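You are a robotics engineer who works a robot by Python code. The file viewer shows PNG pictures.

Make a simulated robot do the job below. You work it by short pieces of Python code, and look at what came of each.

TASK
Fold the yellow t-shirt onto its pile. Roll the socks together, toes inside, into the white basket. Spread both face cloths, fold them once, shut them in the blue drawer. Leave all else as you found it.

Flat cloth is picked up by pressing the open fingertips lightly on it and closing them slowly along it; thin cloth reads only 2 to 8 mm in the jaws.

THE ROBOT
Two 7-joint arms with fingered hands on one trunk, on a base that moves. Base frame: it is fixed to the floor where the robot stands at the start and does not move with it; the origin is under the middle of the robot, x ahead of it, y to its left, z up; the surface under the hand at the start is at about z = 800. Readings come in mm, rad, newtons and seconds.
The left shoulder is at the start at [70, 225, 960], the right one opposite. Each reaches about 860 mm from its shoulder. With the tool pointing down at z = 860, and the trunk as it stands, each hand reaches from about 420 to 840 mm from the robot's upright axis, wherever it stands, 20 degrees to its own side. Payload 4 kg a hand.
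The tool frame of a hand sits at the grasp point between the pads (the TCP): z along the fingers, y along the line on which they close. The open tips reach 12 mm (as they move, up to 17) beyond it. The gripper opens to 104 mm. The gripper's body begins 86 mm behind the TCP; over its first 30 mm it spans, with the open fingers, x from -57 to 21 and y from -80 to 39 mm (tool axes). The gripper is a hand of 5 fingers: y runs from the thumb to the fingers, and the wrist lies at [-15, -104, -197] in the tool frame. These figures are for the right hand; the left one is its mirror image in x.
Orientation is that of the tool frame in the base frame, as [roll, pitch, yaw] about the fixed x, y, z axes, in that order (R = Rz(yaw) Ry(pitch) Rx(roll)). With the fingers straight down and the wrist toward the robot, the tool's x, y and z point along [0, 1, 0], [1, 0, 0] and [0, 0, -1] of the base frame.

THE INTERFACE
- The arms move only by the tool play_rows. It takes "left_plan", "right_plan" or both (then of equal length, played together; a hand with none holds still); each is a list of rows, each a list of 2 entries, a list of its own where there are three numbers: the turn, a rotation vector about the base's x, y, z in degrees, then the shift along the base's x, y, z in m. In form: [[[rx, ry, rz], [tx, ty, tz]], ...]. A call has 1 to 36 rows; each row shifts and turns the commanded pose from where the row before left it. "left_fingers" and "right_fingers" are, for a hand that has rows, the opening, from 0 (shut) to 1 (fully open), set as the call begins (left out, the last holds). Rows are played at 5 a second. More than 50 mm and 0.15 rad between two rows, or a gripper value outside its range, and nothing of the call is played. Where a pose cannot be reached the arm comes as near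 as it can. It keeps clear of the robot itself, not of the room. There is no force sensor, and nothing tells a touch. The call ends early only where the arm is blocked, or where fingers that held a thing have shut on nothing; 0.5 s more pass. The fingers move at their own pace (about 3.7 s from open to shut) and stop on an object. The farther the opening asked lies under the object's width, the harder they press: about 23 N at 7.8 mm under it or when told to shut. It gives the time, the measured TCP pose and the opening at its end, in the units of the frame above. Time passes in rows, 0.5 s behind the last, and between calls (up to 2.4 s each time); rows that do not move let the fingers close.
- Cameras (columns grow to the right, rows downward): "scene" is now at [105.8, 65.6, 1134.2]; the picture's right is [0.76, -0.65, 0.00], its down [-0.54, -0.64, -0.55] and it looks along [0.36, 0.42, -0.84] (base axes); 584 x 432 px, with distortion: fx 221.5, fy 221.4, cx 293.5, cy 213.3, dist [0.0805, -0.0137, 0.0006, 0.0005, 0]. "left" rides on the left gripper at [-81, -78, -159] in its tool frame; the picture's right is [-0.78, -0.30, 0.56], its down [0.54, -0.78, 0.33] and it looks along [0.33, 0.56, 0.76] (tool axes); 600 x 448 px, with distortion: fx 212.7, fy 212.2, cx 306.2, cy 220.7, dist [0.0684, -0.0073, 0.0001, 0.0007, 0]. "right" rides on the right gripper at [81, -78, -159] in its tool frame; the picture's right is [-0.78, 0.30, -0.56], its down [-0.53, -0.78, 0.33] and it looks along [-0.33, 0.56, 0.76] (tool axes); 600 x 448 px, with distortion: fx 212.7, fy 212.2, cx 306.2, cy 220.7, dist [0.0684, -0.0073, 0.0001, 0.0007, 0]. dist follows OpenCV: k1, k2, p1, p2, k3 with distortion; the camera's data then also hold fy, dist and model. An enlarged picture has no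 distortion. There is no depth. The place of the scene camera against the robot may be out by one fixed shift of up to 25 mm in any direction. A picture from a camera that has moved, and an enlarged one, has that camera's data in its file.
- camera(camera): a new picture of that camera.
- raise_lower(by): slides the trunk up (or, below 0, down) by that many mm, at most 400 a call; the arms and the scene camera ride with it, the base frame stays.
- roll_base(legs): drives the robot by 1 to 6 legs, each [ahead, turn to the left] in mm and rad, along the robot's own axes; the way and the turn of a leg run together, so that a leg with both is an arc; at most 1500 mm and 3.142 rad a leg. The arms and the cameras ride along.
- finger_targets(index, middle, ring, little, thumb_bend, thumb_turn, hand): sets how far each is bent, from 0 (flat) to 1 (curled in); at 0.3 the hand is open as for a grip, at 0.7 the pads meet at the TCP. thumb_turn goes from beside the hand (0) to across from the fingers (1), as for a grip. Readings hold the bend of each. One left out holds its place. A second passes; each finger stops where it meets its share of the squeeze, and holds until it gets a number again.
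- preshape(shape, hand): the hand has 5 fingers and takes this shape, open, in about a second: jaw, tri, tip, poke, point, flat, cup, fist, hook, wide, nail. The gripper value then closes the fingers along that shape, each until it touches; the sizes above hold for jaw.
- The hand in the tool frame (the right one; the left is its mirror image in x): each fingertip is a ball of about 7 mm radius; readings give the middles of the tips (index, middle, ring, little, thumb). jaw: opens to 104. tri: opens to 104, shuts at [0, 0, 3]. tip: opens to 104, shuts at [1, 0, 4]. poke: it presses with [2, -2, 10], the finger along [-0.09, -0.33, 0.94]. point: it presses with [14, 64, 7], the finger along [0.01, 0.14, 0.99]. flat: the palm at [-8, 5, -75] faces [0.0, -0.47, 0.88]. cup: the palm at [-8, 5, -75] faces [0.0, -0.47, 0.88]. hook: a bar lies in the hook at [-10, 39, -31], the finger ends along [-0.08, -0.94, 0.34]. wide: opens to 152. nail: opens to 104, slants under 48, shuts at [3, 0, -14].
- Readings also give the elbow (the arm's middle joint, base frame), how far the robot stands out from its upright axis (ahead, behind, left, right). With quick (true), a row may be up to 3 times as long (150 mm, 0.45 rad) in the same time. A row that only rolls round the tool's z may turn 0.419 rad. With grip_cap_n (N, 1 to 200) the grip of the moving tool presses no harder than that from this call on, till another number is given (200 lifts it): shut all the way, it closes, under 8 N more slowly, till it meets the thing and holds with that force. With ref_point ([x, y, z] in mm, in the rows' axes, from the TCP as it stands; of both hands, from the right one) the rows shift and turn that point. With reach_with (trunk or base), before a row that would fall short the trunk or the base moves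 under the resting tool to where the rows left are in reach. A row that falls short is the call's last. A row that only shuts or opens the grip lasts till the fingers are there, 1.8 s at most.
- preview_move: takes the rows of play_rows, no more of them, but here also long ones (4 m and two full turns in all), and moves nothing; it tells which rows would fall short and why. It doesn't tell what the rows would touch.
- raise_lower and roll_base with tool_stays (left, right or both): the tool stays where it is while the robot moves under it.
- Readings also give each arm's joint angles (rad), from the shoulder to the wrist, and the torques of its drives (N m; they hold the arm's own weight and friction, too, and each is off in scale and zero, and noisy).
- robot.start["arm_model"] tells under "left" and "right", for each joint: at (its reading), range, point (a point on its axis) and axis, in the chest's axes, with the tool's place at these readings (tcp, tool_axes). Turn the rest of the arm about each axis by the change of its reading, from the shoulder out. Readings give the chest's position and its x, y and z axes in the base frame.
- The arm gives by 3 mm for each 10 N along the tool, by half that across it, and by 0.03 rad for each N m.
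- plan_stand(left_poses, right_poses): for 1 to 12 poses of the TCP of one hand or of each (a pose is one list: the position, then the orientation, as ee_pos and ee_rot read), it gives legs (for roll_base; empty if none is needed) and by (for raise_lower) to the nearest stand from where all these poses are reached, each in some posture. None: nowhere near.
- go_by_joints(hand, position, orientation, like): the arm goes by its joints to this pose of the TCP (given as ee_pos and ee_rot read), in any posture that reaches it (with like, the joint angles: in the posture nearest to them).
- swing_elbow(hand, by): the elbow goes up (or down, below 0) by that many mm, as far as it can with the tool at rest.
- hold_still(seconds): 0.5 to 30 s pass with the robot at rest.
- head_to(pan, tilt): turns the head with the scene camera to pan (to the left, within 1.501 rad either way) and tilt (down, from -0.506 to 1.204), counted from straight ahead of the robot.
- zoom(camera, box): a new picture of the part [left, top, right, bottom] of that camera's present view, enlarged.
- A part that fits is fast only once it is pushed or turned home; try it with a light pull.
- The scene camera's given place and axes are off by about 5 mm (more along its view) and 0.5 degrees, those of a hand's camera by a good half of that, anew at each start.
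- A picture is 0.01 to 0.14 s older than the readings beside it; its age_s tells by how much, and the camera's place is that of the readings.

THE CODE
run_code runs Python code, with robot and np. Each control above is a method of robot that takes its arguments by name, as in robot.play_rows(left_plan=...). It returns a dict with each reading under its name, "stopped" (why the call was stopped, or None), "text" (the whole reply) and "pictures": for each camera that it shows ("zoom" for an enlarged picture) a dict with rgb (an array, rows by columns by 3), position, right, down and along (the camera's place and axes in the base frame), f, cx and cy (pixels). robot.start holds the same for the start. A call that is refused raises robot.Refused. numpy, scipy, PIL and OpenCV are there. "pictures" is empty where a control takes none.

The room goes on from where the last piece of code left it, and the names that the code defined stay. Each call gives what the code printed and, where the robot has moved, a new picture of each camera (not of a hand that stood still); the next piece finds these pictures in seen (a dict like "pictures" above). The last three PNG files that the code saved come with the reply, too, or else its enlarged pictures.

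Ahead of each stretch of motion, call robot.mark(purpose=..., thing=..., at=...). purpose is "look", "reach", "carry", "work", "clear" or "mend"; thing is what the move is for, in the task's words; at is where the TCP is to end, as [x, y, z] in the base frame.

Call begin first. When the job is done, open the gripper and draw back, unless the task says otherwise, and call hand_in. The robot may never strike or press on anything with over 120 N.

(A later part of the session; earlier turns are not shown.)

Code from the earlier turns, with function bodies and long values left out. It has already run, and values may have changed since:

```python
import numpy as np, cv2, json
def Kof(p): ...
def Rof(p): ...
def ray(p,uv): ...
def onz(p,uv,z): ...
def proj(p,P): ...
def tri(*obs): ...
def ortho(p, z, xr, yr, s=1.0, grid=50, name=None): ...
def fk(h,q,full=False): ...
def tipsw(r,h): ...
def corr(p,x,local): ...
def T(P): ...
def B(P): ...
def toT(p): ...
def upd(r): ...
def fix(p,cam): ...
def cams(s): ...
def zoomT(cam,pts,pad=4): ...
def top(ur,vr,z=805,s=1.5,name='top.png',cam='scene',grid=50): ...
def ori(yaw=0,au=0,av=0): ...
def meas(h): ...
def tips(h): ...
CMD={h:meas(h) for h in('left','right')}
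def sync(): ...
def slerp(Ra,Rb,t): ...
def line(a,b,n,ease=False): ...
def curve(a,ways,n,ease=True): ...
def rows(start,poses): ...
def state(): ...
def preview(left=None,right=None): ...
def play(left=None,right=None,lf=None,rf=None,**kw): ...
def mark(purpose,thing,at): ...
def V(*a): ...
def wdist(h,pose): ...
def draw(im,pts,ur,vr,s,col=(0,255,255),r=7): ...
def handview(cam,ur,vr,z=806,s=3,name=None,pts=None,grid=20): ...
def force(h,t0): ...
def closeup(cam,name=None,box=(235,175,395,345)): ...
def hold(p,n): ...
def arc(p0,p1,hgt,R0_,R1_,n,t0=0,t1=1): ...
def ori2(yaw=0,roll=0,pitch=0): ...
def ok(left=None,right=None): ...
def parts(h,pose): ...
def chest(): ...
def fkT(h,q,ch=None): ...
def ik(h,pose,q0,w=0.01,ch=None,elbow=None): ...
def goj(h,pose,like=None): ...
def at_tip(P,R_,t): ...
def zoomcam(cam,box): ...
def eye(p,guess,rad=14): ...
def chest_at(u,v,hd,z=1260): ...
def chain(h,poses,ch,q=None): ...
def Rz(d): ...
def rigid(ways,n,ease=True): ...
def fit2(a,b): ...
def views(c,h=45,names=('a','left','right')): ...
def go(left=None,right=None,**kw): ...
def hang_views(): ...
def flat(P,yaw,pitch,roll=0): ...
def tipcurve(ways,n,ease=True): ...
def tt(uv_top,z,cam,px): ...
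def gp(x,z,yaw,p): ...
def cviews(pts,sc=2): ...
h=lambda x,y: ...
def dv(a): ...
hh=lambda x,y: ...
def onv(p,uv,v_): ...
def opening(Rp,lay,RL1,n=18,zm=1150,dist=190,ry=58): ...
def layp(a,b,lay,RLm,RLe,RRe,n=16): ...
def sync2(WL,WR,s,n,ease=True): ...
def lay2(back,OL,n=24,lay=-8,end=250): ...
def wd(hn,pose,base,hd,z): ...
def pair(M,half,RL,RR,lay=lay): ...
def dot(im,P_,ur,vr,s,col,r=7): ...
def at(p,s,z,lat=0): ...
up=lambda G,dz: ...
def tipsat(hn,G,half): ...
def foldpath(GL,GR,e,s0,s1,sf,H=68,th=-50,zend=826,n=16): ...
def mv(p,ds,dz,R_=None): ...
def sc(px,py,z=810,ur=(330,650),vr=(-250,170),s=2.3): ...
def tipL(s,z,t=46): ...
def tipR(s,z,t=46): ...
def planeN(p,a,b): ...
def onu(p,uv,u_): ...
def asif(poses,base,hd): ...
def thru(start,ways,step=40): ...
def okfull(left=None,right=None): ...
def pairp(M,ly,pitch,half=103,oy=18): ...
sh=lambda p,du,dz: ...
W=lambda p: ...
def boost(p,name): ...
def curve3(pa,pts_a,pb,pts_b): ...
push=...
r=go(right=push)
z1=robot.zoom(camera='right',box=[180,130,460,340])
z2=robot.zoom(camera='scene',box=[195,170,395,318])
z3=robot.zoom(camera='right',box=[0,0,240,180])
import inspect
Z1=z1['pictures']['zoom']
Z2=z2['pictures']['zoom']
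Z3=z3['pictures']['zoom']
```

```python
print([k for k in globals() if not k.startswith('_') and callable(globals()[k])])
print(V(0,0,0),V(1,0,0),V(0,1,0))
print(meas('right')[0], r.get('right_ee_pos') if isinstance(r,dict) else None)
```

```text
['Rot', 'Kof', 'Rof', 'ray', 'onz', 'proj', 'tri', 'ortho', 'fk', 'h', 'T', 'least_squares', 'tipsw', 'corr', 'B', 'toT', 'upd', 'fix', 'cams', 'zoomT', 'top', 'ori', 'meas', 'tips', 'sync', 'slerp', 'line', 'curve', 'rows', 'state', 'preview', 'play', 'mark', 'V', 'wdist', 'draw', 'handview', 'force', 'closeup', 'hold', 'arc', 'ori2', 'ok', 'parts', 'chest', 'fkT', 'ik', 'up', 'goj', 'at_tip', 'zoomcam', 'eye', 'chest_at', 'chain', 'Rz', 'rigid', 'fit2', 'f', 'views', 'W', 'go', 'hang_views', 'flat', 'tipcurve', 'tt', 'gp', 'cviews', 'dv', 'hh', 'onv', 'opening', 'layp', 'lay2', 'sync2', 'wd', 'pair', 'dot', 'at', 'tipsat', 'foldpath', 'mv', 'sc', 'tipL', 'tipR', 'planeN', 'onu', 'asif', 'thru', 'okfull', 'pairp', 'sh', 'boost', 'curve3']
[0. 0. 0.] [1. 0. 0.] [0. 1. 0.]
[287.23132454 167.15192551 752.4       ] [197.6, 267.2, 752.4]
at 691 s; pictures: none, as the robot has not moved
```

```python
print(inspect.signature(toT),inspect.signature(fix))
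for n,p in [('bar bend',tri((Z1,(52,232)),(Z2,(251,240)))[0]),('post foot',tri((Z1,(90,205)),(Z2,(242,213)))[0]),('TL',tri((Z3,(137,110)),(Z2,(41,240)))[0]),('BL',tri((Z3,(31,357)),(Z2,(72,287)))[0]),
 ('TL772',onz(Z2,(41,240),772)),('TR772',onz(Z2,(521,106),772)),('TRback',onz(Z2,(515,96),772)),('edgeL',onz(Z2,(0,227),800)),('edgeR',onz(Z2,(583,63),800)),('bar',onz(Z2,(262,242),722)),('bar',onz(Z2,(320,224),722)),('barR',onz(Z1,(150,308),722)),('tcp',np.array([197.6,267.2,752.4]))]:
    print(n,np.round(toT(p),1))
```

```text
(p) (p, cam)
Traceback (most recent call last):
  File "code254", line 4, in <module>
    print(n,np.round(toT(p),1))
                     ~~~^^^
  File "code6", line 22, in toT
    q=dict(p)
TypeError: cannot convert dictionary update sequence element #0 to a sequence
at 691 s; pictures: none, as the robot has not moved
```

```python
def cv_(Z,cam):
    try:
        return toT(fix(Z,cam))
    except Exception as e:
        print('fix failed',e); return toT(Z)
Y1,Y2,Y3=toT(Z1),toT(Z2),toT(Z3)
print(Y1['position'],Y2['position'])
C=cams() if False else None
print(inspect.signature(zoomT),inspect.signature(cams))
for n,p in [('bar bend',tri((Y1,(52,232)),(Y2,(251,240)))[0]),('post foot',tri((Y1,(90,205)),(Y2,(242,213)))[0]),('TL',tri((Y3,(137,110)),(Y2,(41,240)))[0]),('BL',tri((Y3,(31,357)),(Y2,(72,287)))[0]),
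 ('TL772',onz(Y2,(41,240),772)),('TR772',onz(Y2,(521,106),772)),('TRback',onz(Y2,(515,96),772)),('edgeL',onz(Y2,(0,227),800)),('edgeR',onz(Y2,(583,63),800)),('bar',onz(Y2,(262,242),722)),('bar',onz(Y2,(320,224),722)),('barR',onz(Y1,(150,308),722))]:
    print(n,np.round(p,1))
```

```text
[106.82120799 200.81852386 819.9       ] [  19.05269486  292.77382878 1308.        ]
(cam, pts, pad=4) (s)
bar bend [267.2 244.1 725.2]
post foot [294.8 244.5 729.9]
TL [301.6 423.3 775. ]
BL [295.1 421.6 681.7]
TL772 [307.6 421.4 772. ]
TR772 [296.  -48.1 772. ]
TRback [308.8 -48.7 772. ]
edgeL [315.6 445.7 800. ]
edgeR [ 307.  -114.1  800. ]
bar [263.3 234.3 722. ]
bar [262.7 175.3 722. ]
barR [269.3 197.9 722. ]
at 691 s; pictures: none, as the robot has not moved
```

```python
mark('work','blue drawer',(309,165,751))
Rp_=CMD['right'][1]
pl=[(np.array([u,165.,z]),Rp_) for u,z in [(295,751.5),(300,751),(304,751),(307,751),(309,751)]]
r=go(right=pl)
state(); print(tips('right'))
z1=robot.zoom(camera='right',box=[180,130,460,340])
z2=robot.zoom(camera='scene',box=[195,170,395,318])
z3=robot.zoom(camera='right',box=[0,0,240,180])
```

```text
left at [319.3 320.1 880.7] err [-0.7  0.1  0.7] rot err [ 0.2  0.  -0.1] gap 24.1 bend [0.61, 0.61, 0.95, 0.96, 0.61, 1.0] elbow [ 337.  654. 1138.]
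right at [305.7 167.3 752.3] err [-3.3  2.3  1.3] rot err [ 0.3 -0.1  0.3] gap 0.0 bend [0.71, 0.73, 0.99, 1.0, 0.68, 1.0] elbow [ -58. -147.  923.]
[[307.44002422 175.83072337 750.65923183]
 [307.13591579 157.4063819  749.68909801]
 [268.48217112 130.67966089 792.97917085]
 [266.50346886 117.7824536  797.42628018]
 [300.56967926 167.1457701  744.97328891]]
at 693 s; pictures: scene, right, 1581_zoom.png, 1582_zoom.png, 1583_zoom.png
```

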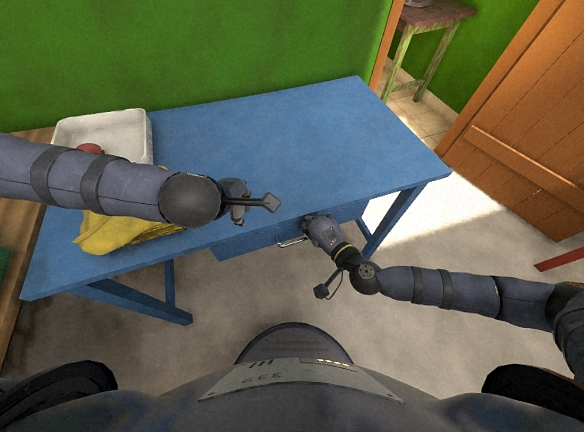

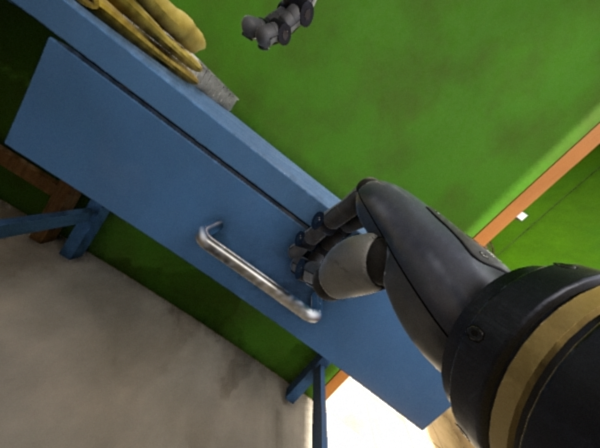

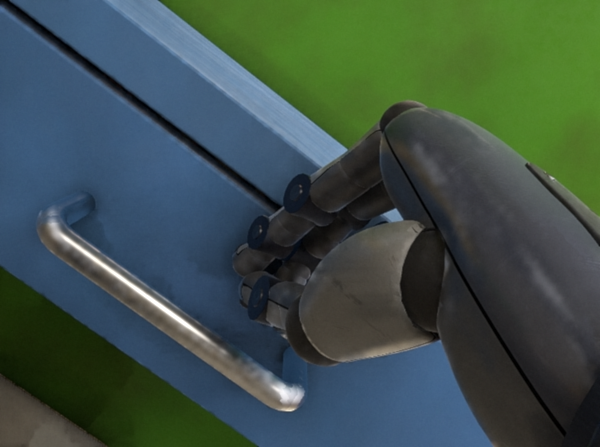

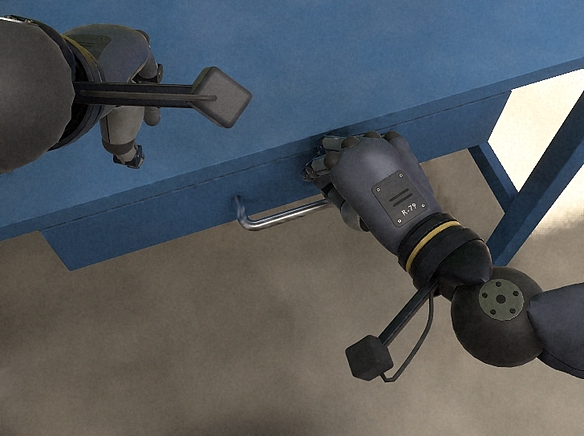

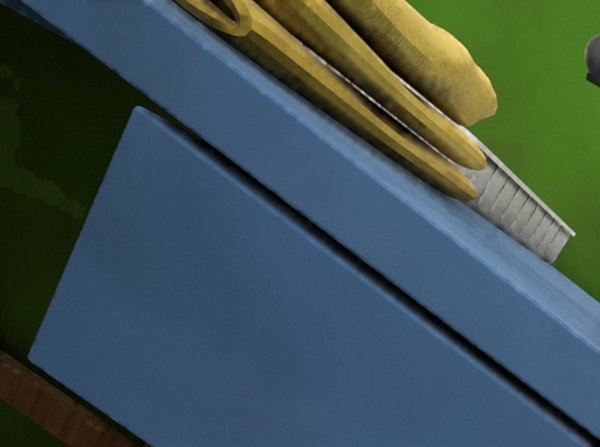

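```python
mark('work','blue drawer',(313,165,751))
pl=[(np.array([u,165.,z]),Rp_) for u,z in [(311,751),(313,751)]]
r=go(right=pl)
state(); print(tips('right'))
z2=robot.zoom(camera='scene',box=[195,170,395,318])
z3=robot.zoom(camera='right',box=[0,0,240,180])
```

```text
left at [318.6 319.9 881.1] err [-1.4 -0.1  1.1] rot err [ 0.2 -0.  -0.1] gap 24.1 bend [0.61, 0.61, 0.95, 0.96, 0.61, 1.0] elbow [ 337.  654. 1138.]
right at [307.  167.7 753. ] err [-6.   2.7  2. ] rot err [ 0.4 -0.3  0.3] gap 0.0 bend [0.71, 0.73, 0.99, 1.0, 0.68, 1.0] elbow [ -58. -146.  923.]
[[308.7194676  176.26261224 751.37109902]
 [308.5027139  157.75963551 750.16990383]
 [269.6386656  131.07879466 793.54245829]
 [267.64692165 118.17811376 797.97364192]
 [301.86548786 167.58225981 745.6584426 ]]
at 693 s; pictures: scene, 1587_zoom.png, 1588_zoom.png
```

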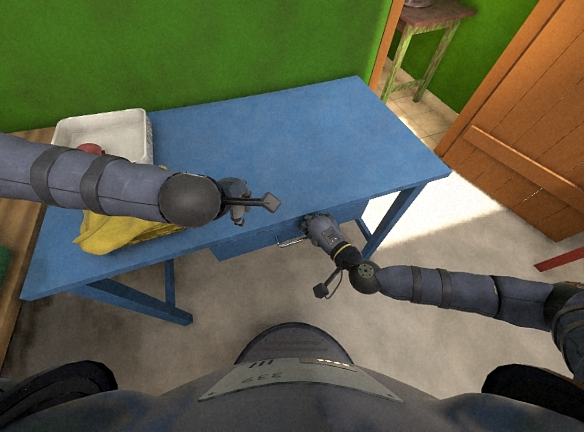

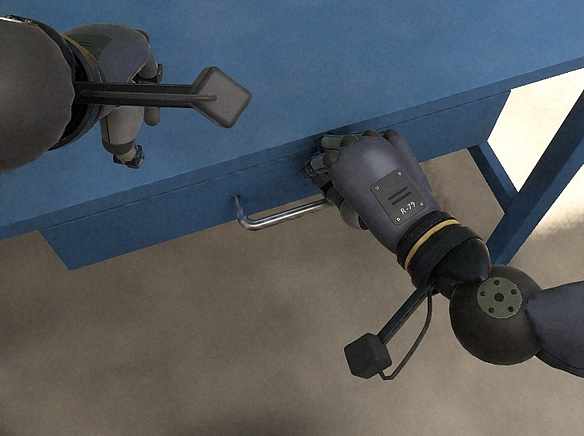

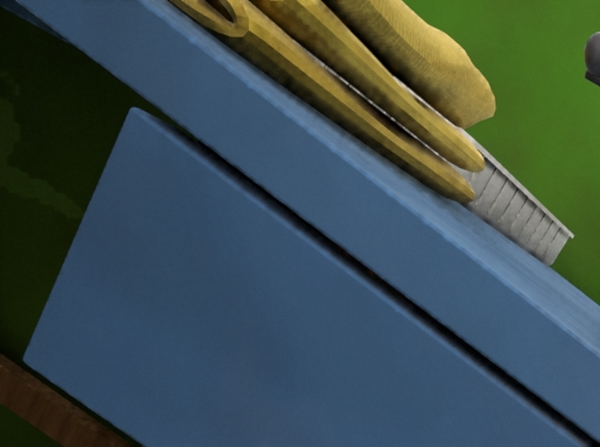

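```python
ER=(np.array([170.,140.,800.]),Rp_)
EL=(np.array([200.,380.,900.]),CMD['left'][1])
print(wdist('right',ER),wdist('left',EL))
pr=line(CMD['right'],ER,9); pl=line(CMD['left'],EL,9)
print([np.round(p[0]) for p in pr])
print(ok(pl,pr))
```

```text
253 98
[array([297., 162., 756.]), array([281., 159., 762.]), array([265., 157., 767.]), array([249., 154., 773.]), array([234., 151., 778.]), array([218., 148., 784.]), array([202., 146., 789.]), array([186., 143., 795.]), array([170., 140., 800.])]
['left hand would fall short: row 2, 3, 4, 5, 6, 7, 8, 9 (row 2: joint 4 at its end (1 is at the shoulder); short by 9.0 mm and 0.0 rad; the last pose is in reach with the ']
at 693 s; pictures: scene
```

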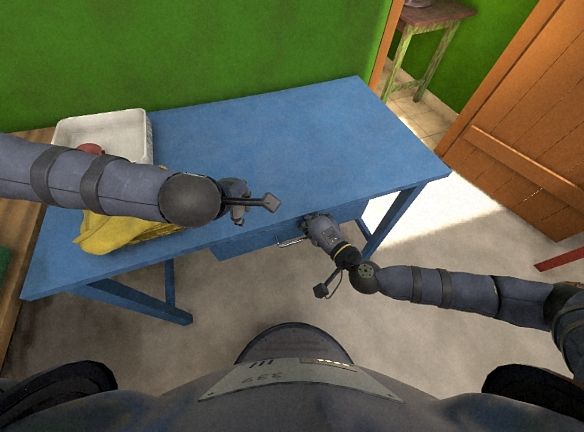

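```python
done=False
for e in [(320.,310.,950.),(330.,310.,950.),(340.,310.,940.)]:
    EL=(np.array(e),CMD['left'][1])
    pl=line(CMD['left'],EL,10); pr=line(CMD['right'],ER,10)
    o=ok(pl,pr); print(e,wdist('left',EL),o)
```

```text
(320.0, 310.0, 950.0) 235 ['every row is in reach']
(330.0, 310.0, 950.0) 242 ['every row is in reach']
(340.0, 310.0, 940.0) 248 ['every row is in reach']
at 693 s; pictures: scene
```

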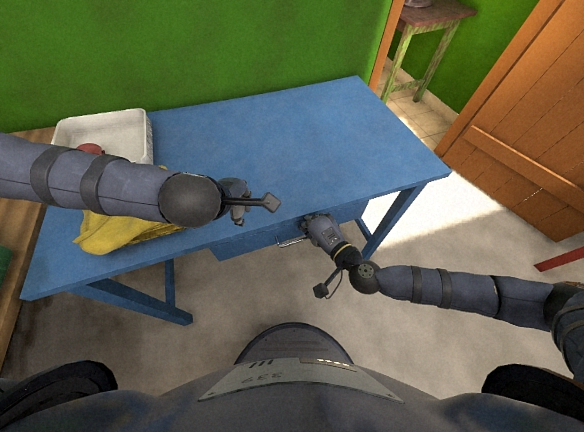

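```python
EL=(np.array([320.,310.,950.]),CMD['left'][1])
pl=line(CMD['left'],EL,12); pr=line(CMD['right'],ER,12)
mark('clear','blue drawer',(170,140,800))
r=go(left=pl,right=pr,lf=0.8,rf=0.8)
state()
z2=robot.zoom(camera='scene',box=[195,170,395,318])
z4=robot.zoom(camera='scene',box=[20,90,220,270])
```

```text
left at [319.7 309.7 949.7] err [-0.3 -0.3 -0.3] rot err [ 0.2  0.2 -0.1] gap 83.2 bend [0.38, 0.38, 0.95, 0.96, 0.38, 0.98] elbow [ 336.  648. 1180.]
right at [171.1 140.5 799.6] err [ 1.1  0.5 -0.4] rot err [0.2 0.  0.1] gap 81.3 bend [0.38, 0.38, 0.95, 0.96, 0.4, 0.99] elbow [-152. -191.  984.]
at 696 s; pictures: scene, right, left, 1598_zoom.png, 1599_zoom.png
```

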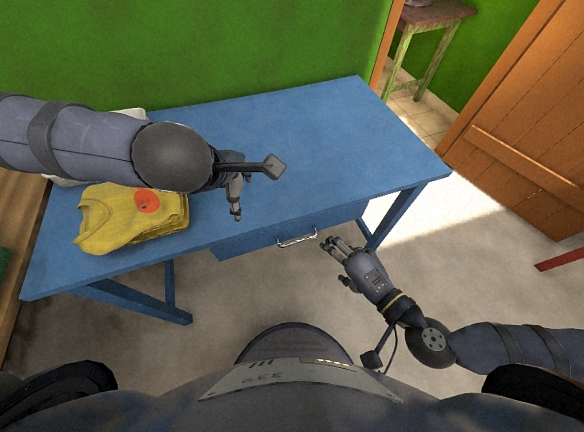

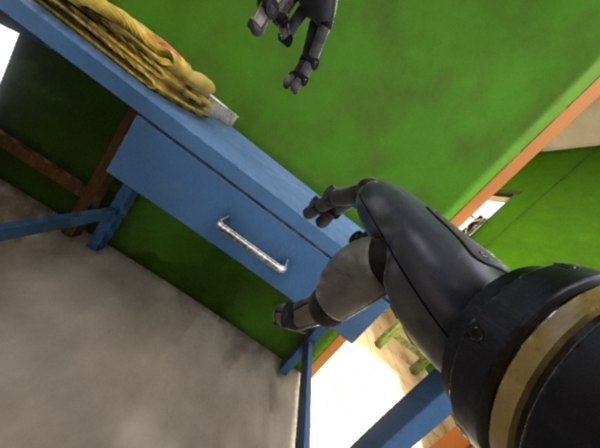

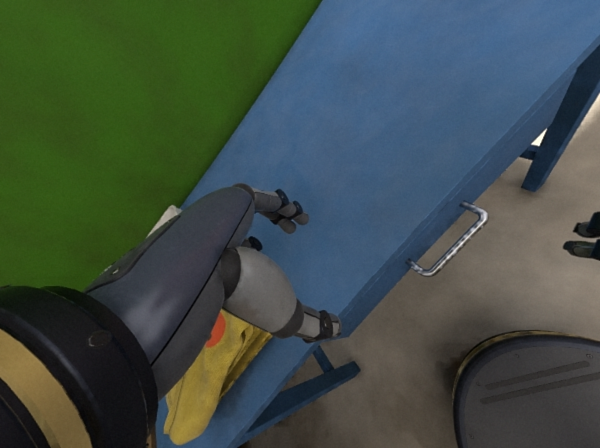

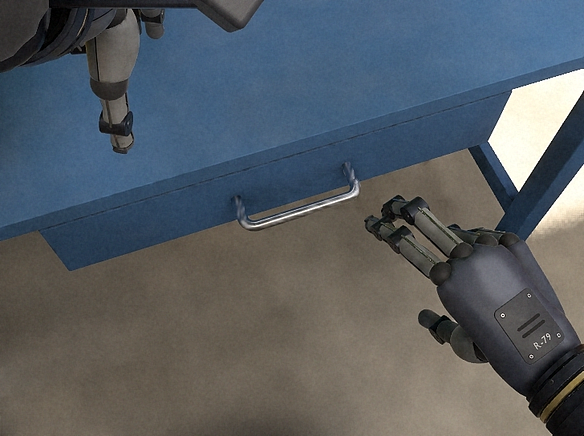

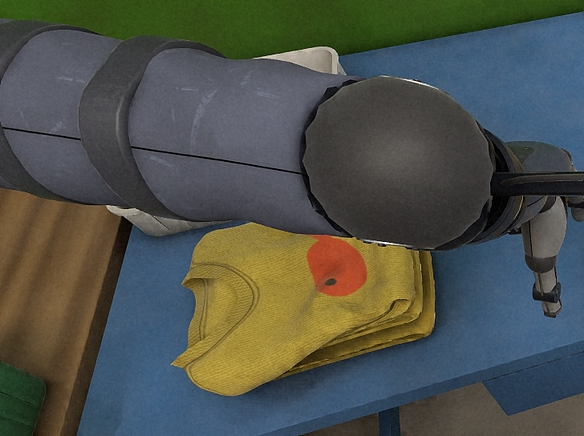

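Request:
hand_in()

```text
Handed in.
```

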